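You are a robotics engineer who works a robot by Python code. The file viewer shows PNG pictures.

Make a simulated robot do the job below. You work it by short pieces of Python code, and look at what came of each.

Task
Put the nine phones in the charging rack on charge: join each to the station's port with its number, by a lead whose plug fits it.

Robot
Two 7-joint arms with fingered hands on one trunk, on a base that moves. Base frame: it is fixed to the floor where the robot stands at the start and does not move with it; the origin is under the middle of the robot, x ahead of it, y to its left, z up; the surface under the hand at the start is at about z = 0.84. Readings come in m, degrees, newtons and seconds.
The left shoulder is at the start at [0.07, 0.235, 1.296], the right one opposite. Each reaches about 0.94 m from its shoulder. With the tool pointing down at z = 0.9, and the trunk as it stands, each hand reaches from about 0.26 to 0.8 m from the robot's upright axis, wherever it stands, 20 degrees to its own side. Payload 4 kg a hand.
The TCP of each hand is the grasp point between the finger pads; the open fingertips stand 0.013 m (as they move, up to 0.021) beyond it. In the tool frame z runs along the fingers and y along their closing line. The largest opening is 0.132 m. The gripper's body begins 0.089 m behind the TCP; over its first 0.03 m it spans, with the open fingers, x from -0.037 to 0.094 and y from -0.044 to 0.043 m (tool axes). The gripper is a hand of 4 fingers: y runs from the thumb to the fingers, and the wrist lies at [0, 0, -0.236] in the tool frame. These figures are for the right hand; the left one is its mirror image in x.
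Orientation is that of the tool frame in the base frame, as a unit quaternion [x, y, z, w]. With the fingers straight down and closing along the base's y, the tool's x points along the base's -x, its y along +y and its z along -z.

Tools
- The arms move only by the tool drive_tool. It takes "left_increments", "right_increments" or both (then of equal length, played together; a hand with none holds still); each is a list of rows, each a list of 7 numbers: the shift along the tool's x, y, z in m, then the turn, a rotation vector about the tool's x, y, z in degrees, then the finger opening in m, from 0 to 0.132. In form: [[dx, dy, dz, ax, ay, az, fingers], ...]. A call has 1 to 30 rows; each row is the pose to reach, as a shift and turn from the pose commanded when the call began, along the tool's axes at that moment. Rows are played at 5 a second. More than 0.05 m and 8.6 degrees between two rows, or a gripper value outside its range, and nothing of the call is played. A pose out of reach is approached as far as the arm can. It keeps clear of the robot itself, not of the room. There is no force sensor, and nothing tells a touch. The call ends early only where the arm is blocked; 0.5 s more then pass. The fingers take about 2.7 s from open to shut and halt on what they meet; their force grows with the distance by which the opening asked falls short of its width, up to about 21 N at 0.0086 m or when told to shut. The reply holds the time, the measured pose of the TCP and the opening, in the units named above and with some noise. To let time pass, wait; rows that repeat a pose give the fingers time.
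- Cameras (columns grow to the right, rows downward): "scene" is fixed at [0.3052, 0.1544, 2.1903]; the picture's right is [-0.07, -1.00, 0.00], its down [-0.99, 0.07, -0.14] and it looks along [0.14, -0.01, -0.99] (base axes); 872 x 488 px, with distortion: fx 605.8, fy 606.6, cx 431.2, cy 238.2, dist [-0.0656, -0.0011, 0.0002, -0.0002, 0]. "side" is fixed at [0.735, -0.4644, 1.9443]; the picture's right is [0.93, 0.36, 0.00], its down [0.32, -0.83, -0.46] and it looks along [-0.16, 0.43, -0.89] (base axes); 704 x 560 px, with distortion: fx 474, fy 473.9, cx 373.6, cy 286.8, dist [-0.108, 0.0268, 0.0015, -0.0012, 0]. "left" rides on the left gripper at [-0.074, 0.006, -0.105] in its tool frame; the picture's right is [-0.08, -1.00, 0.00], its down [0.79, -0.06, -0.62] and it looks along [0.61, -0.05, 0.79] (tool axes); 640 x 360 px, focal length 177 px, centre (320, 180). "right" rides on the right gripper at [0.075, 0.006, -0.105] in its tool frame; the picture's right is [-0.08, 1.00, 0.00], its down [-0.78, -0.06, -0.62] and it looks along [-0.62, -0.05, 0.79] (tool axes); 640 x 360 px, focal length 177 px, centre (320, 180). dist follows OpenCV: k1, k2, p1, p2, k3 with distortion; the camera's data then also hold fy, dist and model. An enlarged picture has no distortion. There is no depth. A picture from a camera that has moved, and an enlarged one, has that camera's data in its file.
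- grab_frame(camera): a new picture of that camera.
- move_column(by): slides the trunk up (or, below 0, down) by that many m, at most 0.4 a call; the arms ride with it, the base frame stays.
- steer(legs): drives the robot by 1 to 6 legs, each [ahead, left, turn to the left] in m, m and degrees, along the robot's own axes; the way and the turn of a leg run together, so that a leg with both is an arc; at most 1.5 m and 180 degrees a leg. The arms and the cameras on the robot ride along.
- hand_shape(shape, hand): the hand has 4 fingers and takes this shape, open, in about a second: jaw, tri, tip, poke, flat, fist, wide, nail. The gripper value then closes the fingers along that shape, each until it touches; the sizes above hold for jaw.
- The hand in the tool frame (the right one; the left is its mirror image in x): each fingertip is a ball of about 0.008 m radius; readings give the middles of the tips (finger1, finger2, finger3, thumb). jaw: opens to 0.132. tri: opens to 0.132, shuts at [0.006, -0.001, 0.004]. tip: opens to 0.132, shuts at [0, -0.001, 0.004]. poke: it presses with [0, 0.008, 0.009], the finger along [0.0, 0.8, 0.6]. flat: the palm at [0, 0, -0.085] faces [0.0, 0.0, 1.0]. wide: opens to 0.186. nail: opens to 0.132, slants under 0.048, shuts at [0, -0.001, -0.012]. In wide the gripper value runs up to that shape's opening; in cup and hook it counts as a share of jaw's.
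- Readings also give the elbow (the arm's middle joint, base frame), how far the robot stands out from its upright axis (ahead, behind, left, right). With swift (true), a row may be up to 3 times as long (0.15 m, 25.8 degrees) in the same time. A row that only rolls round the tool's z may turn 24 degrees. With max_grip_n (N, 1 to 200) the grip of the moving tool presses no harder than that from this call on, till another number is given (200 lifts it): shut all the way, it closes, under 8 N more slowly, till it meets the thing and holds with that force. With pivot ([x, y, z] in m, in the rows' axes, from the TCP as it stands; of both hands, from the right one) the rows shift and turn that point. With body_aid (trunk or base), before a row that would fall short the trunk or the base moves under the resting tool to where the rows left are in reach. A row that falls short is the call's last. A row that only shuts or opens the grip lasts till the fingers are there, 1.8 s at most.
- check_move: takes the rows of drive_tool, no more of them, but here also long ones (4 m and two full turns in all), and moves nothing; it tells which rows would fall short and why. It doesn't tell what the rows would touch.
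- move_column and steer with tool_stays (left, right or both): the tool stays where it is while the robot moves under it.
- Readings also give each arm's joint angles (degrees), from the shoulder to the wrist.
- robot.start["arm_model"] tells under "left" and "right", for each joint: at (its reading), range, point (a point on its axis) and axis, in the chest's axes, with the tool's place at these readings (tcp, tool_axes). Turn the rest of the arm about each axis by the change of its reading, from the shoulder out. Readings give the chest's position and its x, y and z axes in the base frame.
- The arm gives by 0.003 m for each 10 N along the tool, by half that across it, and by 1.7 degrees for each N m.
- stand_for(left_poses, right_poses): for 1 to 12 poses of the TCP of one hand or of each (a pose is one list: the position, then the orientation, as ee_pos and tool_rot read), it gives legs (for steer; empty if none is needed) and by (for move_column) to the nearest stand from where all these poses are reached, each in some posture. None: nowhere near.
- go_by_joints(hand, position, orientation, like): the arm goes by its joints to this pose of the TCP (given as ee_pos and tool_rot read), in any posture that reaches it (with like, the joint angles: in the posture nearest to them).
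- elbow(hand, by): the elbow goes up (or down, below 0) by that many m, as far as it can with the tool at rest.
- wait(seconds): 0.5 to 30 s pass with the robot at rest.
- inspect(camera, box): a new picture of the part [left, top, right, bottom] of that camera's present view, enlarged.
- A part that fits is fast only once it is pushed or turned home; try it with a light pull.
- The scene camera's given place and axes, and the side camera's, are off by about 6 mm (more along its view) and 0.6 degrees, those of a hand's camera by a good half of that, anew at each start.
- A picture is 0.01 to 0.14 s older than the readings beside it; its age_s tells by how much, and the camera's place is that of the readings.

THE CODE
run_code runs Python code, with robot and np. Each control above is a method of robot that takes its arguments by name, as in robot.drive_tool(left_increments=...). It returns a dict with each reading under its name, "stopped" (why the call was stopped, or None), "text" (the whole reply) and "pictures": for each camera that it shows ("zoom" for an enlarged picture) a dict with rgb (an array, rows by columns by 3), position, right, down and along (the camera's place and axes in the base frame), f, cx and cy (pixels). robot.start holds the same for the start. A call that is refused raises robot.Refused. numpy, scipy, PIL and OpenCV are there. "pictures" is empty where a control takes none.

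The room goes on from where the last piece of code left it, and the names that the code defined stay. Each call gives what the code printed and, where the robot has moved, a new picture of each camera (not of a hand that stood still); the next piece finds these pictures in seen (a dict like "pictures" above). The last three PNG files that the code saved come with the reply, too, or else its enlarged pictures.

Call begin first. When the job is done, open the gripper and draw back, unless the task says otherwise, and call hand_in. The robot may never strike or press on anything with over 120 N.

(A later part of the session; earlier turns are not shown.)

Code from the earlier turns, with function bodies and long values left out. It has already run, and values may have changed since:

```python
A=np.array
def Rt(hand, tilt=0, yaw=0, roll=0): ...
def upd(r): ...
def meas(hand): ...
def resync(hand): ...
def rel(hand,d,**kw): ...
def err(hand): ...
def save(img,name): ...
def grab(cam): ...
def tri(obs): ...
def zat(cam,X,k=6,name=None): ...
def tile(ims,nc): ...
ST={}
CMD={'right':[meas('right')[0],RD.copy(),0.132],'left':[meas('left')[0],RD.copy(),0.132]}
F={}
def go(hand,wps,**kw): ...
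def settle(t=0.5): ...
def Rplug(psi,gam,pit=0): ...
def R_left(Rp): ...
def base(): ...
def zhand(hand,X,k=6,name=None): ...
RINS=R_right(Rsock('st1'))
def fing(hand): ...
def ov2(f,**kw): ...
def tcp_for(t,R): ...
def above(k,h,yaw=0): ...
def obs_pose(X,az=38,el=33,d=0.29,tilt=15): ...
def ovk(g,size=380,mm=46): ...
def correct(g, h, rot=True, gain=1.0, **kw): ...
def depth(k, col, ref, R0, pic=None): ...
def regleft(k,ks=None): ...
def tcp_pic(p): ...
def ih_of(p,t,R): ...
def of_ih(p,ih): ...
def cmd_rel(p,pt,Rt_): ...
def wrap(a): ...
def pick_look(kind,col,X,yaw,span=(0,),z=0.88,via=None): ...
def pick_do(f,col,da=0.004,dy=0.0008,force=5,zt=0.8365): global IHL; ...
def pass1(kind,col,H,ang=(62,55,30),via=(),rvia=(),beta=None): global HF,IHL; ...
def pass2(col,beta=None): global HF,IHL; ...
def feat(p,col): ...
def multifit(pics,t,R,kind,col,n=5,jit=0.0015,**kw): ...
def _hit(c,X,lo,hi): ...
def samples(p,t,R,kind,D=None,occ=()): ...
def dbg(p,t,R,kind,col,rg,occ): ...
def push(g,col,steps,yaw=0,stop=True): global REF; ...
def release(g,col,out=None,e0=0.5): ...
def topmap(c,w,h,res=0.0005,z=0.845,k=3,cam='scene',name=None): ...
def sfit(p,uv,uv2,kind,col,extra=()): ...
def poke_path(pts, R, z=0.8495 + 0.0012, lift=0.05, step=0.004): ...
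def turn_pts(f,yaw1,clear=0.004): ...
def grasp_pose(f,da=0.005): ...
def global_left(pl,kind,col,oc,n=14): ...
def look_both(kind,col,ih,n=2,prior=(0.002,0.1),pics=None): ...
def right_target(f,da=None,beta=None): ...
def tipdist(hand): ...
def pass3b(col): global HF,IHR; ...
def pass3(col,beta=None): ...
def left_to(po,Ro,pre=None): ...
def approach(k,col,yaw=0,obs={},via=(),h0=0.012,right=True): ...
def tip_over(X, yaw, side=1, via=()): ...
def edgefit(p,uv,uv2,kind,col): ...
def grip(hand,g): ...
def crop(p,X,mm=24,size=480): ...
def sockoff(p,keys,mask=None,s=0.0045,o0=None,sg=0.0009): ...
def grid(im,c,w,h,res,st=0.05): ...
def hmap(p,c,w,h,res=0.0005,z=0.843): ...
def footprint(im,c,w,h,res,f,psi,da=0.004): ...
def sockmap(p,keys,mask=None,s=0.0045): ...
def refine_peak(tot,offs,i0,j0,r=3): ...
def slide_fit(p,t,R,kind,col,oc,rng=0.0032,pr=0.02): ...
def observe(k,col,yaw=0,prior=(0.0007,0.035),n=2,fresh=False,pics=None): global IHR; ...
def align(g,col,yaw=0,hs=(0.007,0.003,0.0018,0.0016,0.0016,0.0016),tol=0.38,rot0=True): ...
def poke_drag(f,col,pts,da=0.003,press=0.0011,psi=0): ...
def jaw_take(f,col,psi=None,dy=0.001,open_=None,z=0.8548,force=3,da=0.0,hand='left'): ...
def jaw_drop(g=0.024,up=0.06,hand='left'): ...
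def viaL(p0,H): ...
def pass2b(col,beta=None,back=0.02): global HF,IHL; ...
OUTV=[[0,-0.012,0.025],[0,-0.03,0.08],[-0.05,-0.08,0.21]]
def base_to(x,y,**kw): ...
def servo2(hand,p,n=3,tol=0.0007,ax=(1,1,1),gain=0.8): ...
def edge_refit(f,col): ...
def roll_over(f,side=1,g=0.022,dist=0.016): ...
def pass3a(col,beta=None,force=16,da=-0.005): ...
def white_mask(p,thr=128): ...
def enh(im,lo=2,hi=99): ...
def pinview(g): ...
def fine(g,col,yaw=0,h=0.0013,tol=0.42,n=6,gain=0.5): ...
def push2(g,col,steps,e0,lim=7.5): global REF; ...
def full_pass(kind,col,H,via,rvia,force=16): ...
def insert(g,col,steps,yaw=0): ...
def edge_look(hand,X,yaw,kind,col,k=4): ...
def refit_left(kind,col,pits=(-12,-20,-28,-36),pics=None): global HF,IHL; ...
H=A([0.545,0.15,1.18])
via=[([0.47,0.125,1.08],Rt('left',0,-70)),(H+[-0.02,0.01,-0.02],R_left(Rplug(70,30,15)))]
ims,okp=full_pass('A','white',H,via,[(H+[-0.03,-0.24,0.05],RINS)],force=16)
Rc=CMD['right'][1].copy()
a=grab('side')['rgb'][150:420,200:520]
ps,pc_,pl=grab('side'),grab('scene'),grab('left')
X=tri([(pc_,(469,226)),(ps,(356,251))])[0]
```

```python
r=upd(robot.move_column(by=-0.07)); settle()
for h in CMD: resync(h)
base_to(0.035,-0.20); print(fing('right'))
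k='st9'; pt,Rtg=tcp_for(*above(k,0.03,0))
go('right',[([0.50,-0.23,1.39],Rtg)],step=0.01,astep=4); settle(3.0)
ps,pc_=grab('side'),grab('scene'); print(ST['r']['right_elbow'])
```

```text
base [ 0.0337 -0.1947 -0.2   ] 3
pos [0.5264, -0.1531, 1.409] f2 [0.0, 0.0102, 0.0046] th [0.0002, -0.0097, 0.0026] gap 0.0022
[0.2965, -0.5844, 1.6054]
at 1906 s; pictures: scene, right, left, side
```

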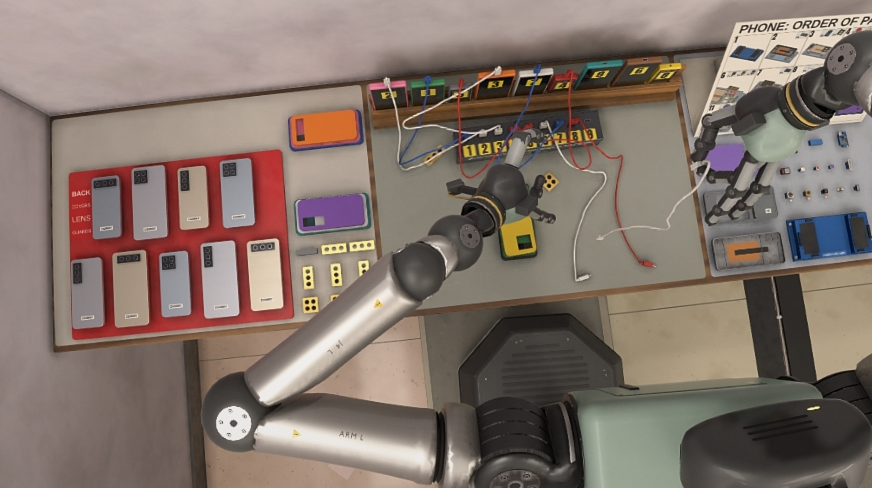

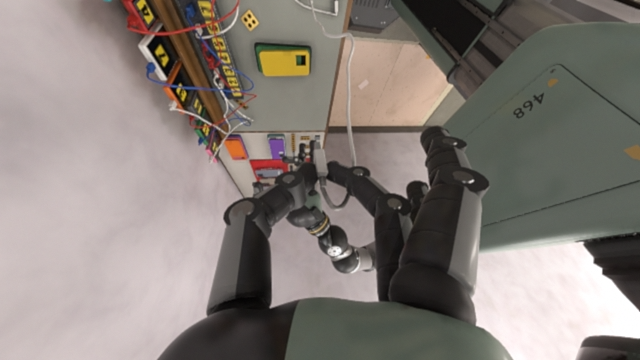

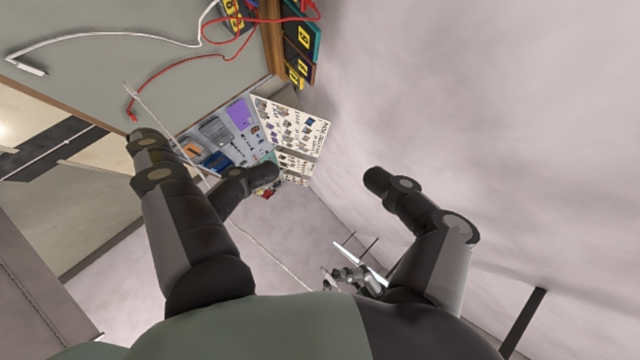

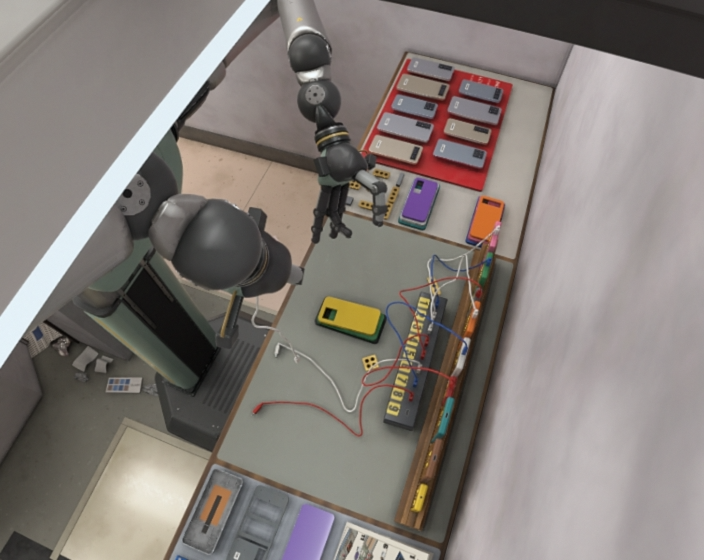

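```python
X,e=tri([(pc_,(601,238)),(ps,(296,358))]); print(X,e)
pics=[zat('side',X,6),zat('scene',X,6),zhand('left',X,5)]
save(tile([crop(p,X,70,400) for p in pics],3),'a.png')
```

```text
[ 0.4575 -0.209   0.9356] [0.17, 0.17]
at 1906 s; pictures: a.png
```

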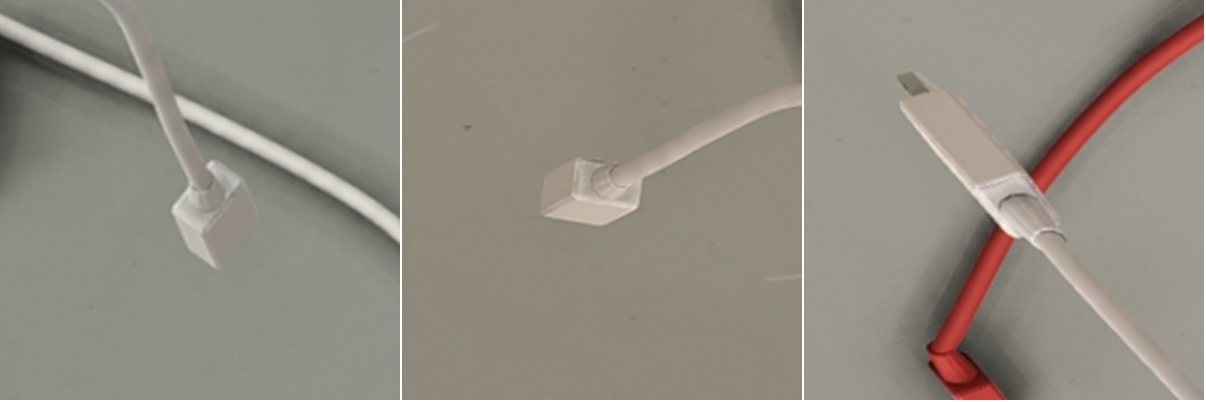

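```python
go('right',[([0.474,-0.249,1.405],Rtg)],step=0.006); settle(1.0)
r=upd(robot.move_column(by=-0.08)); settle(1.5)
for h in CMD: resync(h)
print(fing('right'),ST['r']['chest position'])
go('right',[([0.482,-0.250,1.31],Rtg),([0.515,-0.254,1.29],Rtg),([0.55,-0.260,1.255],Rtg),([0.59,-0.275,1.21],Rtg)],step=0.007); settle(1.0)
X=A([0.45,-0.23,0.845]); save(tile([crop(zat('side',X,5),X,140,450),crop(zat('scene',X,5),X,140,450)],2),'a.png')
```

```text
pos [0.4722, -0.2498, 1.3228] f2 [0.0, 0.0102, 0.0046] th [0.0002, -0.0097, 0.0026] gap 0.0023 [0.0604, -0.1669, 1.2842]
right off by [2.5 8.7 3.1] [ 0.2   0.23 -0.5 ]
STOPPED: None
Traceback (most recent call last):
  File "code259", line 5, in <module>
    go('right',[([0.482,-0.250,1.31],Rtg),([0.515,-0.254,1.29],Rtg),([0.55,-0.260,1.255],Rtg),([0.59,-0.275,1.21],Rtg)],step=0.007); settle(1.0)
    ~~^^^^^^^^^^^^^^^^^^^^^^^^^^^^^^^^^^^^^^^^^^^^^^^^^^^^^^^^^^^^^^^^^^^^^^^^^^^^^^^^^^^^^^^^^^^^^^^^^^^^^^^^^^^^^^^^^^^^^^^^^^^^^
RuntimeError: stopped
at 1920 s; pictures: scene, right, left, side
```

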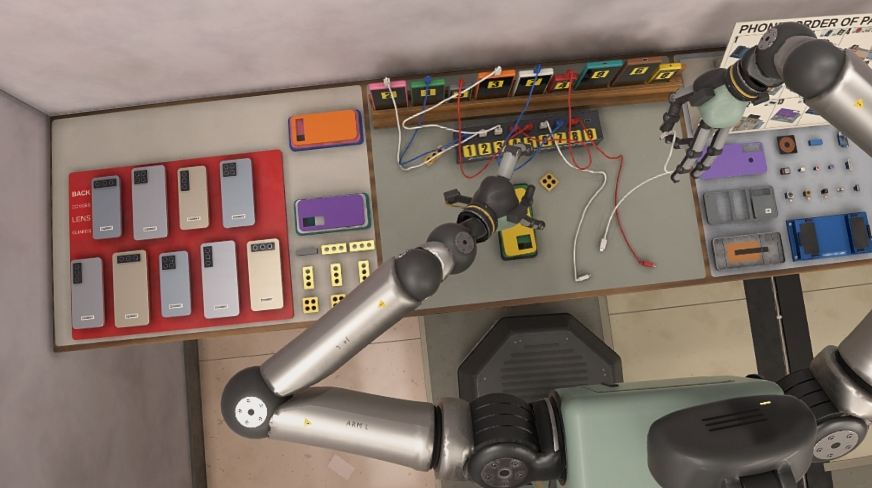

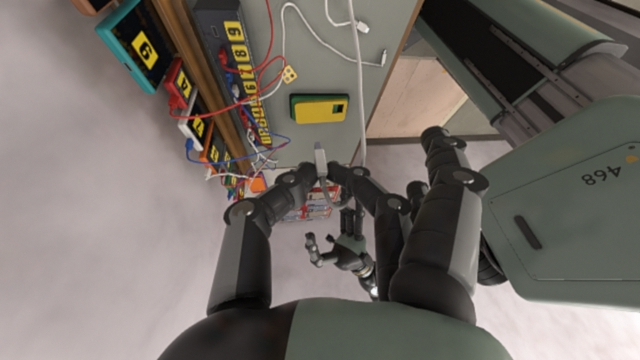

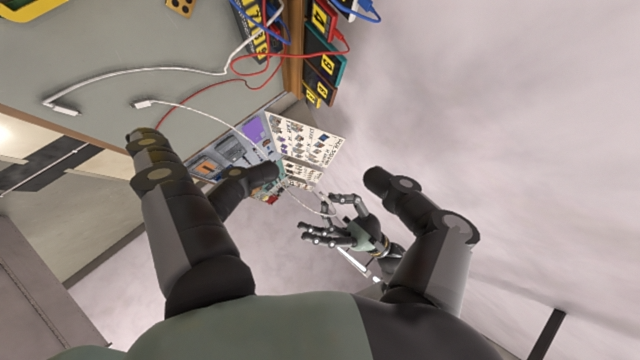

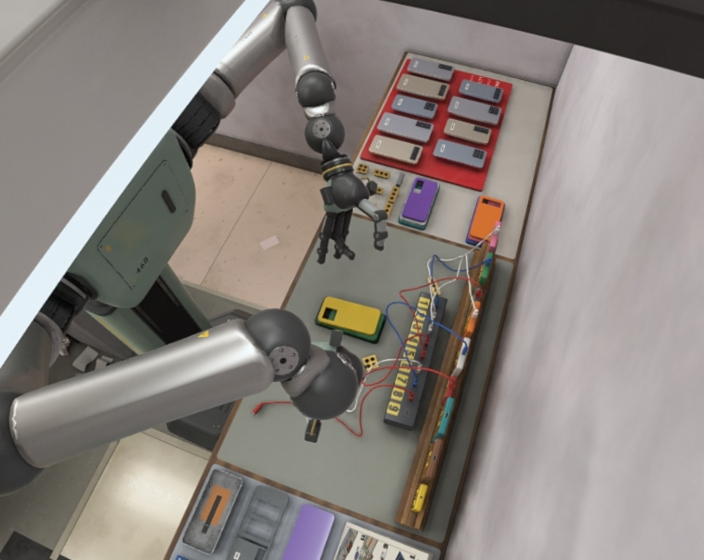

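```python
for i in range(3):
    settle(1.0); print(base(),ST['r']['chest position'],fing('right'),err('right')[0],meas('left')[0],err('left')[0])
print(ST['r']['right_joint angles'],ST['r']['stands out'])
X=A([0.45,-0.23,0.845]); save(tile([crop(zat('scene',X,5),X,140,450),crop(zhand('left',X,4),X,140,450)],2),'a.png')
```

```text
[ 0.0295 -0.1948 -0.2   ] [0.0611, -0.1736, 1.286] pos [0.5879, -0.2695, 1.2133] f2 [0.0, 0.0102, 0.0046] th [0.0002, -0.0097, 0.0026] gap 0.0023 [-4.6 -3.2  0.2] [ 0.5486 -0.0361  1.1731] [-4.4 -3.4  0.8]
[ 0.0293 -0.1952 -0.2   ] [0.0617, -0.1714, 1.2852] pos [0.5922, -0.2712, 1.2111] f2 [0.0, 0.0102, 0.0046] th [0.0002, -0.0097, 0.0026] gap 0.0023 [-0.3 -4.9 -2. ] [ 0.5537 -0.0374  1.1715] [ 0.7 -4.7 -0.8]
[ 0.0339 -0.1862 -0.1   ] [0.0584, -0.1653, 1.2852] pos [0.5927, -0.2664, 1.2116] f2 [0.0, 0.0102, 0.0046] th [0.0002, -0.0097, 0.0026] gap 0.0023 [ 0.2 -0.1 -1.5] [ 0.5538 -0.0316  1.1721] [ 0.8  1.1 -0.2]
[133.4, 27.8, -120.4, 87.7, -64.0, 57.2, -33.9] [0.655, 0.287, 0.666, 0.431]
at 1926 s; pictures: scene, right, side, a.png
```

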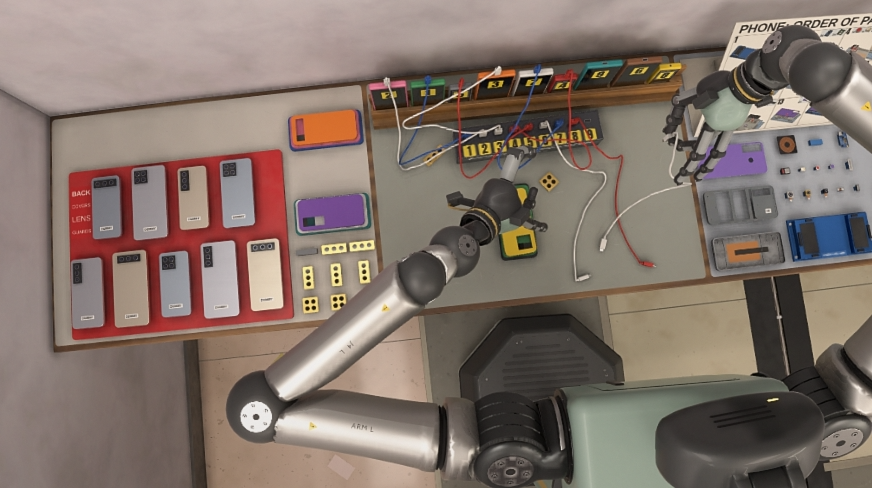

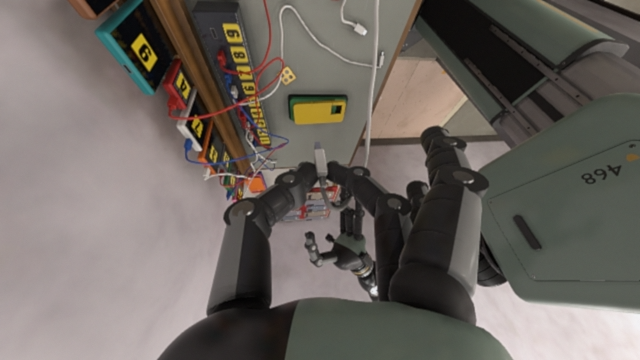

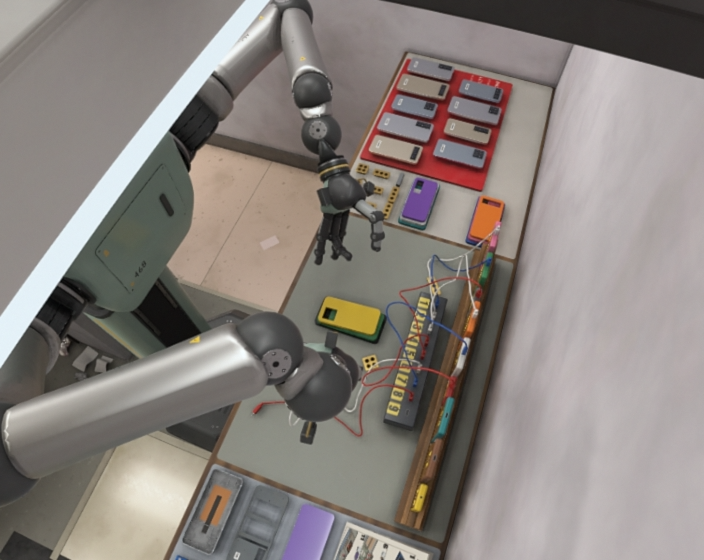

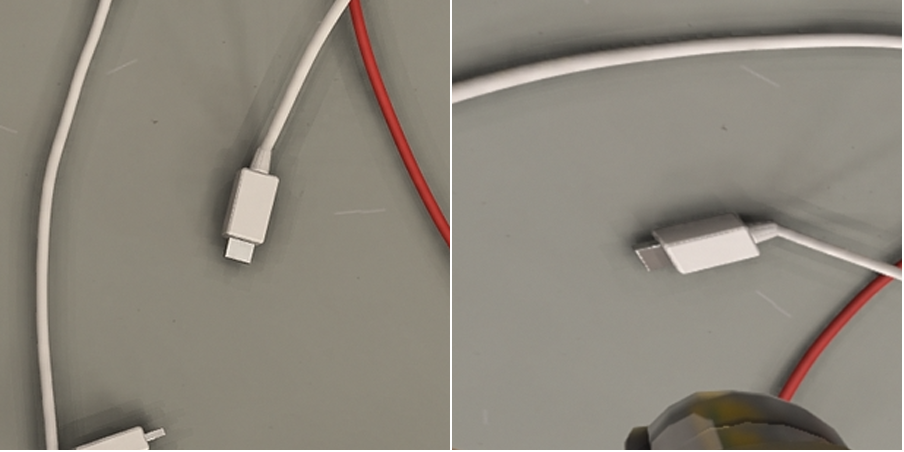

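```python
for i in range(8):
    settle(0.5); print(ST['r']['time'],base(),ST['r']['chest position'],meas('right')[0],meas('left')[0])
print(ST['r']['text'])
print(robot.start['chest position'],robot.start['chest axes'],robot.start['robot x, y, heading'])
```

```text
1927.0 [ 0.0323 -0.1898 -0.1   ] [0.0619, -0.1756, 1.2849] [ 0.5902 -0.274   1.2118] [ 0.5502 -0.0403  1.1725]
1927.7 [ 0.0397 -0.1846 -0.3   ] [0.0614, -0.1636, 1.2862] [ 0.5928 -0.2666  1.2125] [ 0.5552 -0.0321  1.1716]
1928.4 [ 0.0331 -0.1937 -0.2   ] [0.061, -0.1722, 1.2841] [ 0.5916 -0.2721  1.2099] [ 0.5525 -0.0381  1.1722]
1929.2 [ 0.0391 -0.187  -0.4   ] [0.0608, -0.1654, 1.285] [ 0.5915 -0.268   1.2127] [ 0.5549 -0.0315  1.1724]
1929.9 [ 0.0331 -0.1882 -0.2   ] [0.06, -0.1681, 1.285] [ 0.5922 -0.2704  1.2111] [ 0.5541 -0.0371  1.1717]
1930.6 [ 0.033  -0.1879 -0.2   ] [0.0606, -0.1693, 1.2859] [ 0.588  -0.2681  1.2142] [ 0.5515 -0.0332  1.1734]
1931.3 [ 0.0336 -0.1887 -0.4   ] [0.0583, -0.1659, 1.2846] [ 0.5919 -0.2671  1.2107] [ 0.5539 -0.0326  1.173 ]
1932.0 [ 0.0344 -0.1909  0.1   ] [0.061, -0.175, 1.2837] [ 0.5888 -0.2712  1.2119] [ 0.5494 -0.0366  1.1733]
time: 1932.0
left_ee_pos: [0.5494, -0.0366, 1.1733]
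left_tool_rot: [-0.541, 0.673, -0.503, 0.036]
left_finger_gap: 0.0597
left_shape: nail
left_fingertips: [[-0.0234, 0.102, -0.0125], [-0.0002, 0.038, -0.0027], [0.0232, 0.1028, -0.0118], [0.0004, -0.0402, -0.004]]
left_joint angles: [130.3, 80.3, -119.5, 142.9, -33.0, -6.5, -39.2]
left_elbow: [0.1775, 0.3825, 1.3276]
right_ee_pos: [0.5888, -0.2712, 1.2119]
right_tool_rot: [0.753, -0.626, -0.184, -0.088]
right_finger_gap: 0.0023
right_shape: tip
right_fingertips: [[0.0227, 0.0765, 0.0049], [0.0, 0.0102, 0.0046], [-0.0233, 0.0781, 0.0035], [0.0002, -0.0097, 0.0026]]
right_joint angles: [133.7, 28.4, -119.1, 89.3, -64.2, 56.2, -32.6]
right_elbow: [0.3423, -0.5708, 1.4917]
trunk travel left (down, up): [-0.761, 0.179]
robot x, y, heading: [0.0344, -0.1909, 0.1]
stands out: [0.653, 0.287, 0.662, 0.44]
chest position: [0.061, -0.175, 1.2837]
chest axes: [[0.9997, -0.0029, -0.0227], [0.0026, 0.9999, -0.0134], [0.0227, 0.0134, 0.9997]]
[0.0061, -0.0054, 1.2973] [[1.0, 0.0001, -0.0053], [-0.0001, 1.0, 0.0045], [0.0053, -0.0045, 1.0]] [0.0023, 0.0003, 0.4]
at 1932 s; pictures: scene, side
```

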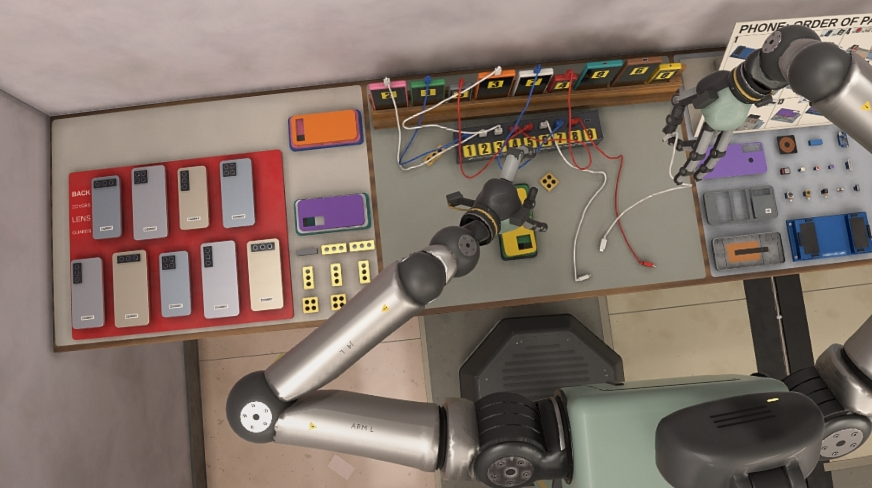

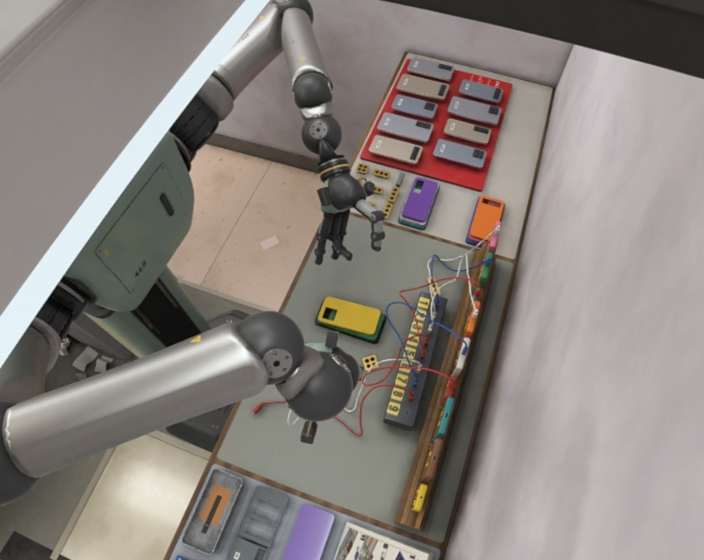

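```python
for h in CMD: resync(h)
base_to(0.088,-0.21,tool_stays='right')
for i in range(4):
    settle(0.5); print(ST['r']['time'],base(),ST['r']['chest position'],meas('right')[0],ST['r']['chest axes'][2])
```

```text
base [ 0.0872 -0.2086 -0.3   ] 1
1938.3 [ 0.0872 -0.2086 -0.3   ] [0.0907, -0.2075, 1.2813] [ 0.5904 -0.2695  1.2104] [0.003, 0.0009, 1.0]
1938.8 [ 0.0872 -0.2086 -0.3   ] [0.0906, -0.2075, 1.2813] [ 0.5904 -0.2695  1.2104] [0.003, 0.0009, 1.0]
1939.3 [ 0.0872 -0.2086 -0.3   ] [0.0906, -0.2075, 1.2813] [ 0.5904 -0.2695  1.2104] [0.003, 0.0009, 1.0]
1939.8 [ 0.0872 -0.2086 -0.3   ] [0.0907, -0.2075, 1.2813] [ 0.5904 -0.2695  1.2103] [0.003, 0.0009, 1.0]
at 1940 s; pictures: scene, left, side
```

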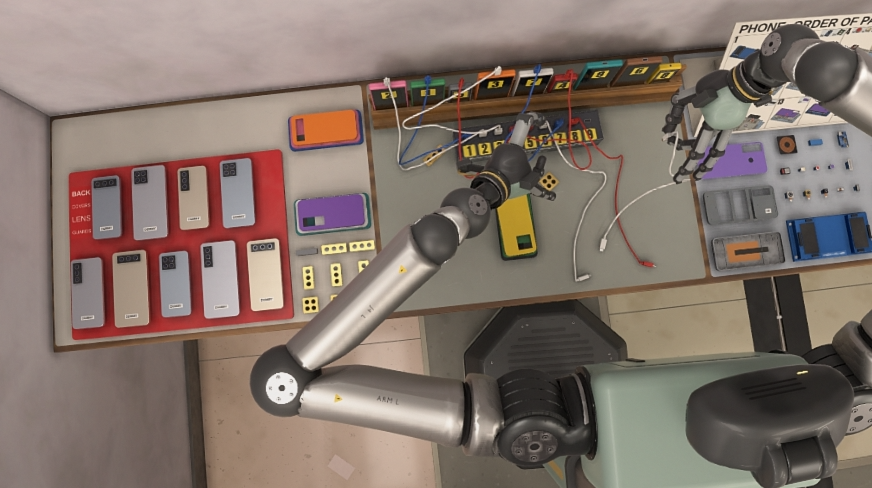

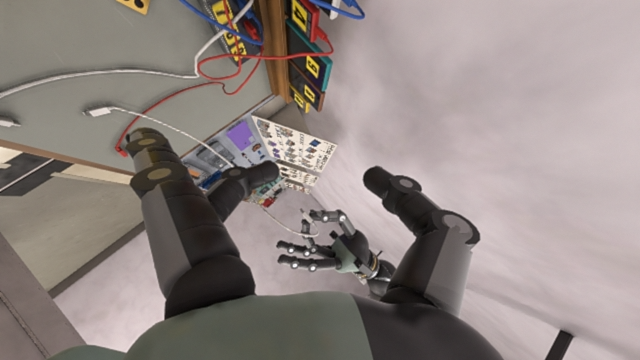

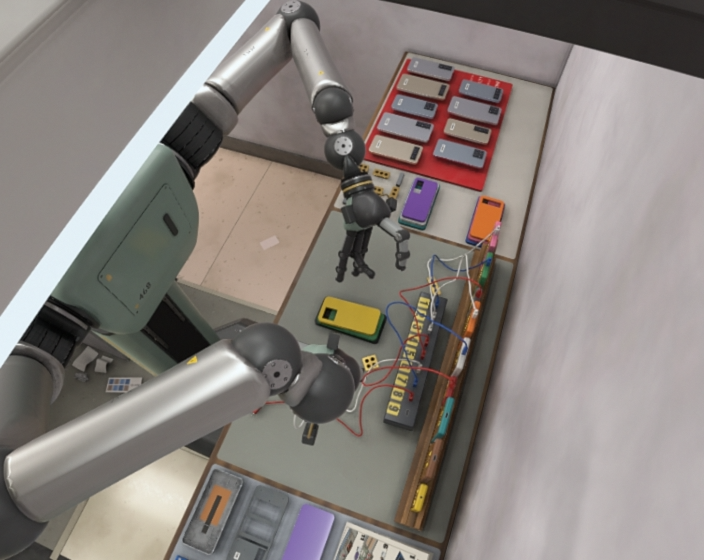

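```python
go('right',[([0.64,-0.30,1.14],Rtg),([0.70,-0.32,1.06],Rtg),([pt[0]-0.005,-0.29,pt[2]+0.04],Rtg),([pt[0],-0.25,pt[2]+0.01],Rtg),(pt+[0,0,-0.005],Rtg)],step=0.011,astep=5); print(fing('right'))
po,Ro=obs_pose(F[k]+[0,0,0.015],az=32,el=30,d=0.35,tilt=22); print(po)
left_to(po,Ro); rel('right',[0,0,-0.011],step=0.006); settle(1.0)
save(zhand('left',F[k]+[0,0,0.02],2.5)['rgb'],'b.png')
g=observe(k,'white',0,prior=(0.002,0.15),n=5); save(tile(ovk(g,size=400,mm=56),2),'a.png')
```

```text
pos [0.73, -0.2263, 0.9402] f2 [0.0, 0.0102, 0.0046] th [0.0002, -0.0097, 0.0026] gap 0.0022
[ 0.5662 -0.1147  1.0081]
st9 h 12.90 w -4.35 n 2.05 | ang [-1.4 -0.3 -0.3] | 144/222 ray 0.03 sock [0.52 0.52] off [ 2.1 -1.2] [-1.2  0.1] | ih [1.7 0.4 8. ] [ 5.7 -5.7 -2.9] | err [ 0.5 -5.4 -0.3]
at 1954 s; pictures: scene, right, left, side, b.png, a.png
```

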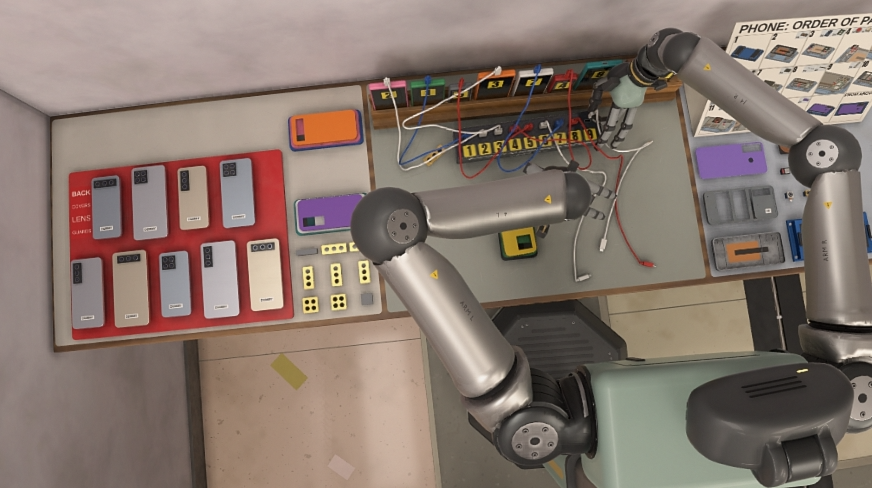

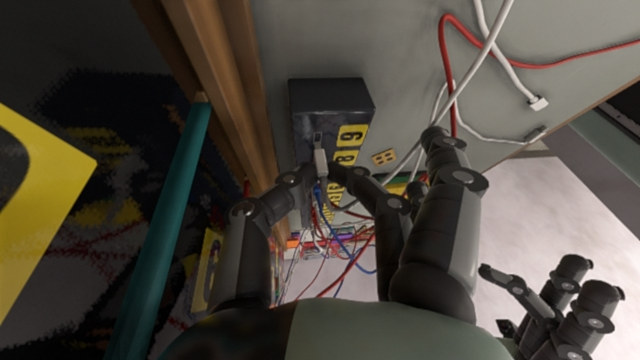

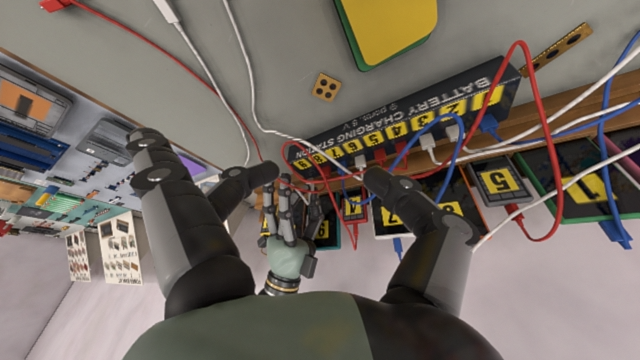

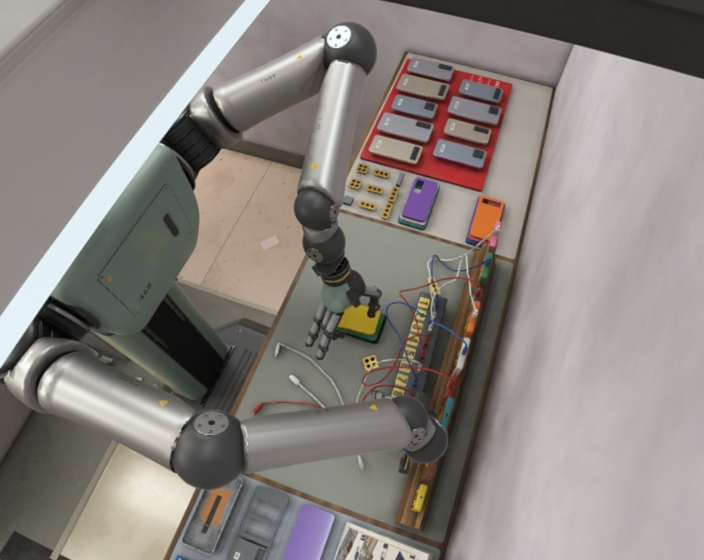

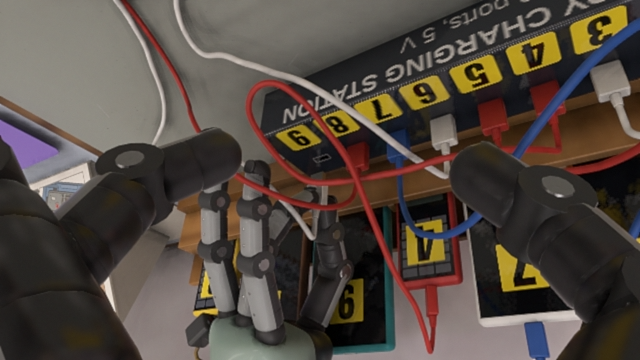

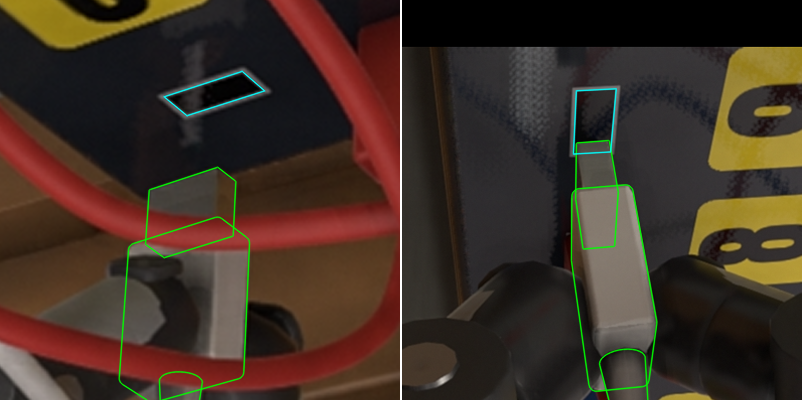

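```python
correct(g,0.009,step=0.004,gain=0.85); settle(); g=observe(k,'white',0); ims=ovk(g,size=300,mm=44); print(fing('right'))
correct(g,0.005,step=0.004,rot=False,gain=0.6); settle(); g=observe(k,'white',0)
g,okk=fine(g,'white',0,h=0.0016,tol=0.4); print(okk)
if -g['d'][0]>2.8:
    rel('right',[0,0,(g['d'][0]+1.8)/1000],step=0.002); settle(); g=observe(k,'white',0); g,okk=fine(g,'white',0,h=0.0016,tol=0.4); print(okk)
ims+=ovk(g,size=300,mm=40)
save(tile(ims,4),'a.png'); save(tile([crop(p,F[k]+[0,0,0.003],24,450) for p in g['pics']],2),'b.png')
```

```text
st9 h 9.27 w -0.98 n 0.50 | ang [-0.9 -0.3 -0.1] | 186/220 ray 0.01 sock [0.53 0.58] off [ 2.1 -1.2] [-0.3  0. ] | ih [1.7 0.4 8. ] [ 5.6 -5.7 -2.9] | err [ 0.6 -4.9  1. ]
pos [0.7286, -0.2255, 0.9263] f2 [0.0, 0.0102, 0.0046] th [0.0002, -0.0097, 0.0026] gap 0.0022
st9 h 4.77 w -0.76 n 0.20 | ang [-0.6 -0.4 -0.2] | 186/221 ray 0.04 sock [0.44 0.52] off [ 2.2 -1.2] [-1.5  0. ] | ih [1.7 0.4 8. ] [ 5.7 -5.8 -2.8] | err [ 0.3 -5.6 -0.6]
st9 h 3.37 w -0.14 n 0.11 | ang [-0.6 -0.5 -0.5] | 195/225 ray 0.15 sock [0.39 0.51] off [ 2.3 -1.3] [0.2 1.5] | ih [1.7 0.4 8.1] [ 5.7 -5.8 -2.9] | err [ 0.6 -4.2  0.5]
True
st9 h 1.28 w -0.26 n 0.47 | ang [-1.2 -0.3  0. ] | 188/224 ray 0.04 sock [0.34 0.24] off [ 2.3 -1.3] [-0.4 -0.9] | ih [1.6 0.4 8.2] [ 5.6 -6.  -2.9] | err [ 2.3 -4.5 -0.6]
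st9 h 1.34 w -0.41 n 0.00 | ang [-1.1 -0.3 -0. ] | 188/225 ray 0.05 sock [0.33 0.29] off [ 2.3 -1.4] [-0.4 -0.9] | ih [1.6 0.4 8.2] [ 5.6 -5.9 -2.9] | err [ 2.3 -4.9 -0.7]
st9 h 1.36 w 0.40 n -0.31 | ang [-0.8 -0.3 -0.2] | 190/221 ray 0.12 sock [0.35 0.43] off [ 2.6 -1.5] [-0.5  0.2] | ih [1.6 0.4 8.2] [ 5.6 -5.9 -2.9] | err [ 0.3 -5.3  0.8]
st9 h 1.33 w 0.39 n -0.29 | ang [-0.8 -0.3 -0.2] | 190/221 ray 0.12 sock [0.35 0.42] off [ 2.5 -1.5] [-0.6  0.3] | ih [1.6 0.4 8.2] [ 5.6 -5.8 -2.8] | err [ 0.  -5.   0.6]
st9 h 2.51 w -1.04 n 0.08 | ang [-0.9 -0.2 -0.2] | 198/222 ray 0.04 sock [0.37 0.41] off [ 2.3 -1.3] [-0.5 -0. ] | ih [1.6 0.4 8.2] [ 5.6 -5.9 -2.9] | err [ 0.8 -6.   1.5]
st9 h 2.51 w -0.25 n -0.21 | ang [-0.9 -0.3 -0.3] | 189/221 ray 0.08 sock [0.37 0.49] off [ 2.4 -1.3] [-2.   0.3] | ih [1.6 0.4 8.3] [ 5.6 -5.9 -2.9] | err [ 1.  -4.4  0.4]
True
at 1963 s; pictures: scene, right, side, a.png, b.png
```

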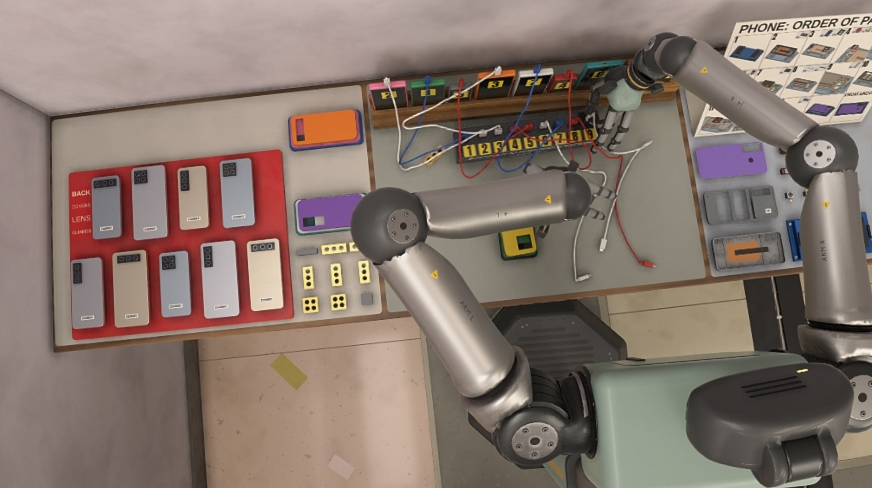

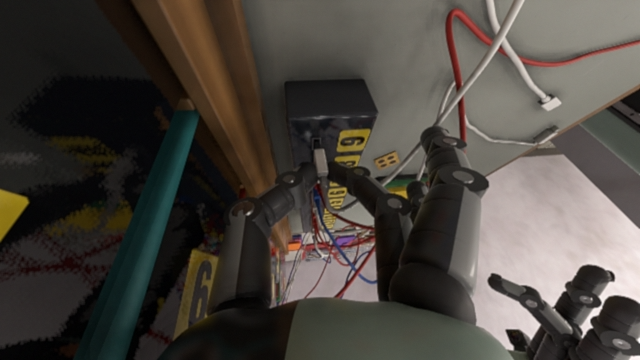

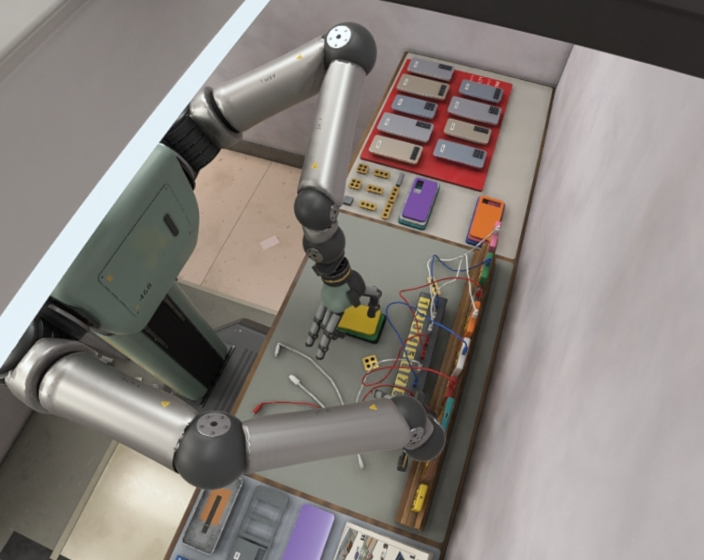

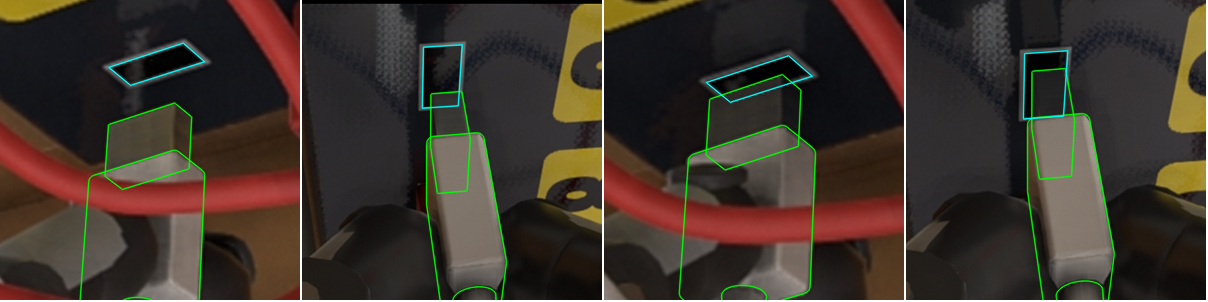

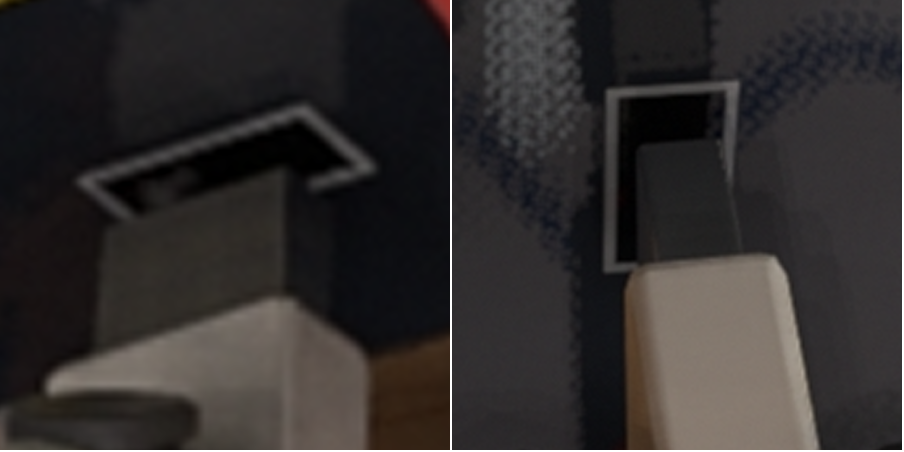

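```python
e0=0.4; REF=g['pics'][0]; ims=[]; tot=0
for i,dz in enumerate([0.004,0.003,0.003,0.002,0.002,0.002,0.0015,0.0015,0.001]):
    rel('right',[0.0001*(i==0),0.0002*(i==0),-dz],step=0.0015,max_grip_n=21,tol=0.016); tot+=dz; f=depth(k,'white',REF,g['Rs']); e=err('right')[0][2]-e0
    ims+=[ov2(f,size=200,mm=46)[0],crop(zhand('right',F[k],6),F[k]+[0,0,0.005],34,200)]
    if e>8.5 or (f['depth']>8.6 and e>5.5) or (f['depth']<0.6 and tot>0.006): break
save(tile(ims,6),'a.png')
```

```text
st9 depth 1.43 of 9.0 miss 0.11 ang [-0.5 -0.3 -0.8] 73/84 | cmd z 0.9137 err [ 1.3 -5.8  1.3] gap 0.0021
st9 depth 2.50 of 9.0 miss 0.02 ang [-0.7 -0.4 -0.5] 66/78 | cmd z 0.9107 err [ 0.6 -4.4  2. ] gap 0.0021
st9 depth 3.60 of 9.0 miss 0.00 ang [-0.4 -0.4 -0.4] 71/83 | cmd z 0.9077 err [ 1.  -5.9  4.6] gap 0.0021
st9 depth 3.96 of 9.0 miss 0.00 ang [-0.6 -0.6 -0.4] 67/79 | cmd z 0.9057 err [ 1.1 -5.6  5.3] gap 0.0022
st9 depth 5.20 of 9.0 miss 0.25 ang [-0.8  0.9 -0.8] 70/78 | cmd z 0.9037 err [ 1.5 -4.5  5.9] gap 0.0027
st9 depth 7.22 of 9.0 miss 0.12 ang [-0.7  1.1  0. ] 66/79 | cmd z 0.9017 err [ 0.3 -6.2  6. ] gap 0.0027
st9 depth 9.41 of 9.0 miss 0.19 ang [-0.   1.6  0.4] 53/79 | cmd z 0.9002 err [ 0.8 -5.7  5.2] gap 0.0027
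st9 depth 9.68 of 9.0 miss 0.17 ang [-1.3  1.  -0. ] 54/79 | cmd z 0.8987 err [ 0.9 -5.7  6.6] gap 0.0027
at 1968 s; pictures: scene, right, side, a.png
```

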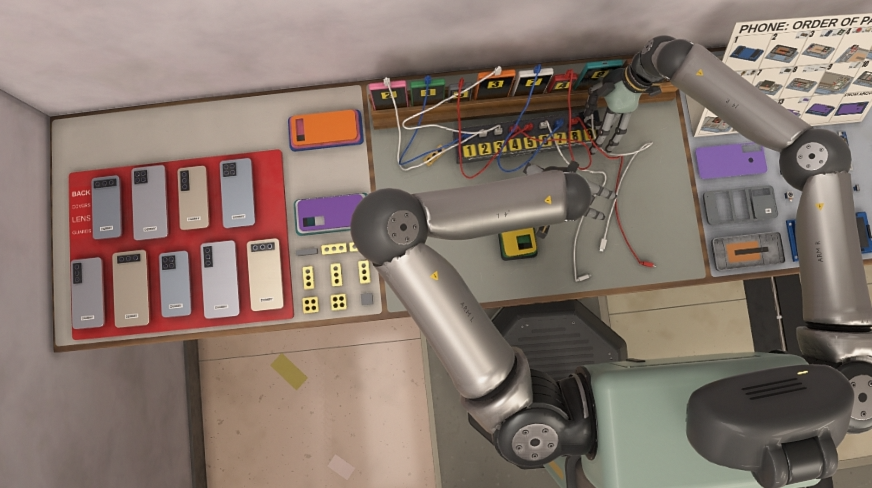

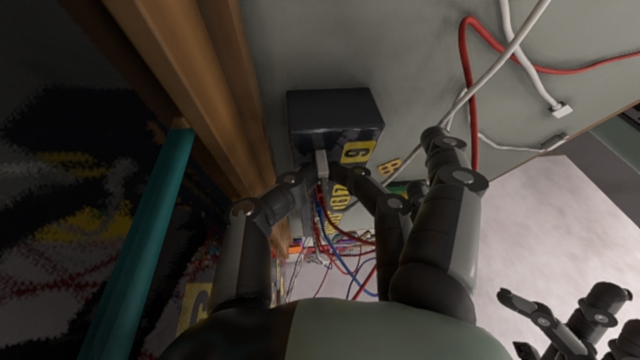

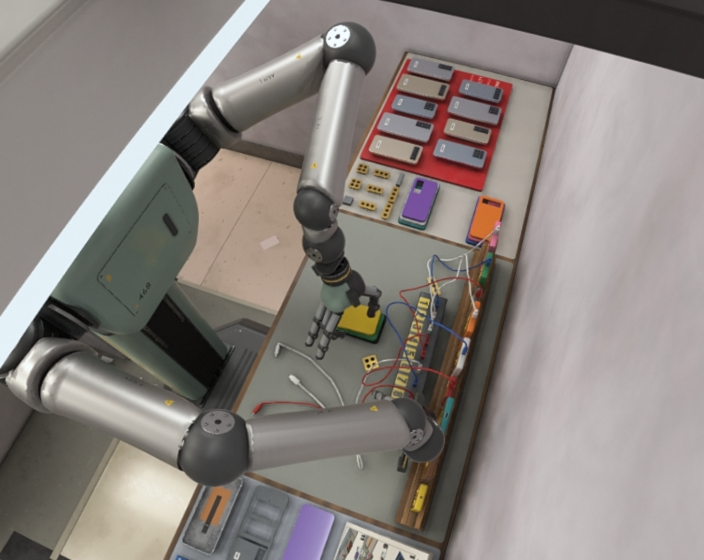

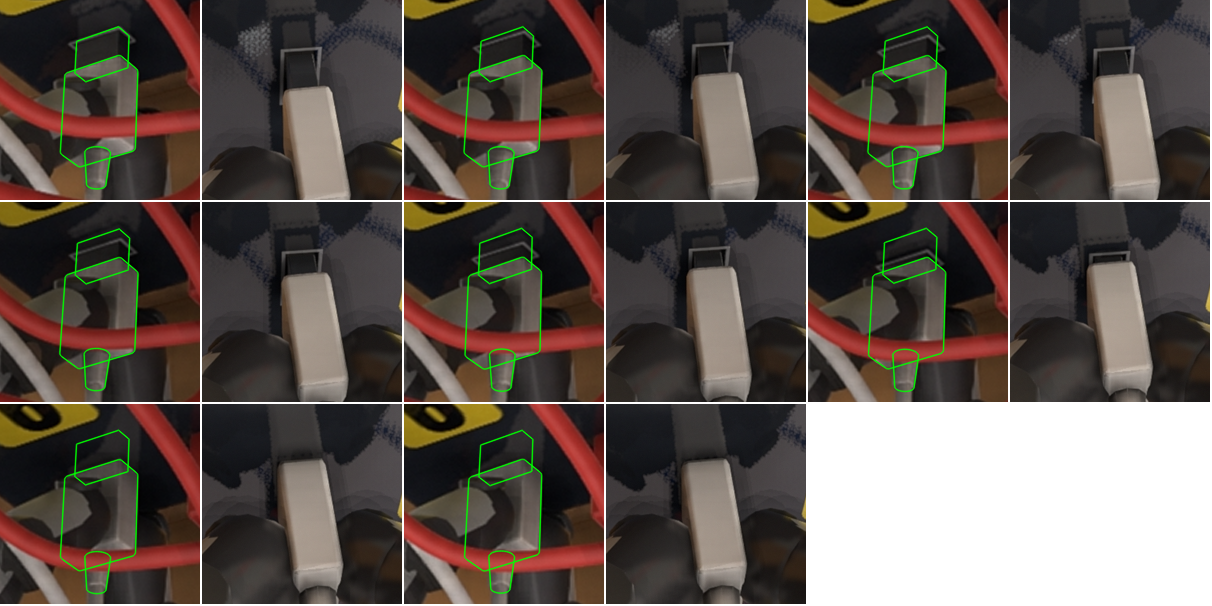

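```python
rel('right',[0,0,-0.0012],step=0.0015,max_grip_n=21,tol=0.016); f=depth(k,'white',REF,g['Rs'])
out=release(g,'white',e0=0.4,out=OUTV)
save(tile([ov2(f,size=300,mm=46)[0] for f in out],2),'c.png')
go('left',[([0.50,-0.08,1.08],Rt('left',10,-20)),([0.45,0.12,1.12],Rt('left',0,-20))])
go('right',[([0.56,-0.46,1.20],RINS)]); settle(); resync('right')
im,p=topmap((0.56,-0.22),0.46,0.46,res=0.00055,k=2.2,name='a.png')
zat('side',[0.60,-0.22,0.88],2.6,name='b.png')
```

```text
st9 depth 9.76 of 9.0 miss 0.22 ang [-1.2  1.1  0.1] 54/79 | cmd z 0.8975 err [ 0.9 -5.7  7.5] gap 0.0025
st9 depth 9.52 of 9.0 miss 0.07 ang [-0.9  0.2 -0.2] 60/83 | cmd z 0.9049 err [ 0.9 -6.   1.9] gap 0.0026
st9 depth 9.69 of 9.0 miss 0.15 ang [-1.3  0.9  0.3] 63/85 | cmd z 0.9061 err [ 1.  -5.9  0.8] gap 0.0026
st9 depth 9.54 of 9.0 miss 0.16 ang [-0.7  0.4 -0.4] 81/104 | cmd z 1.1141 err [-0.9 -5.2 -0.4] gap 0.0284
at 1984 s; pictures: scene, right, left, side, c.png, a.png, b.png
```

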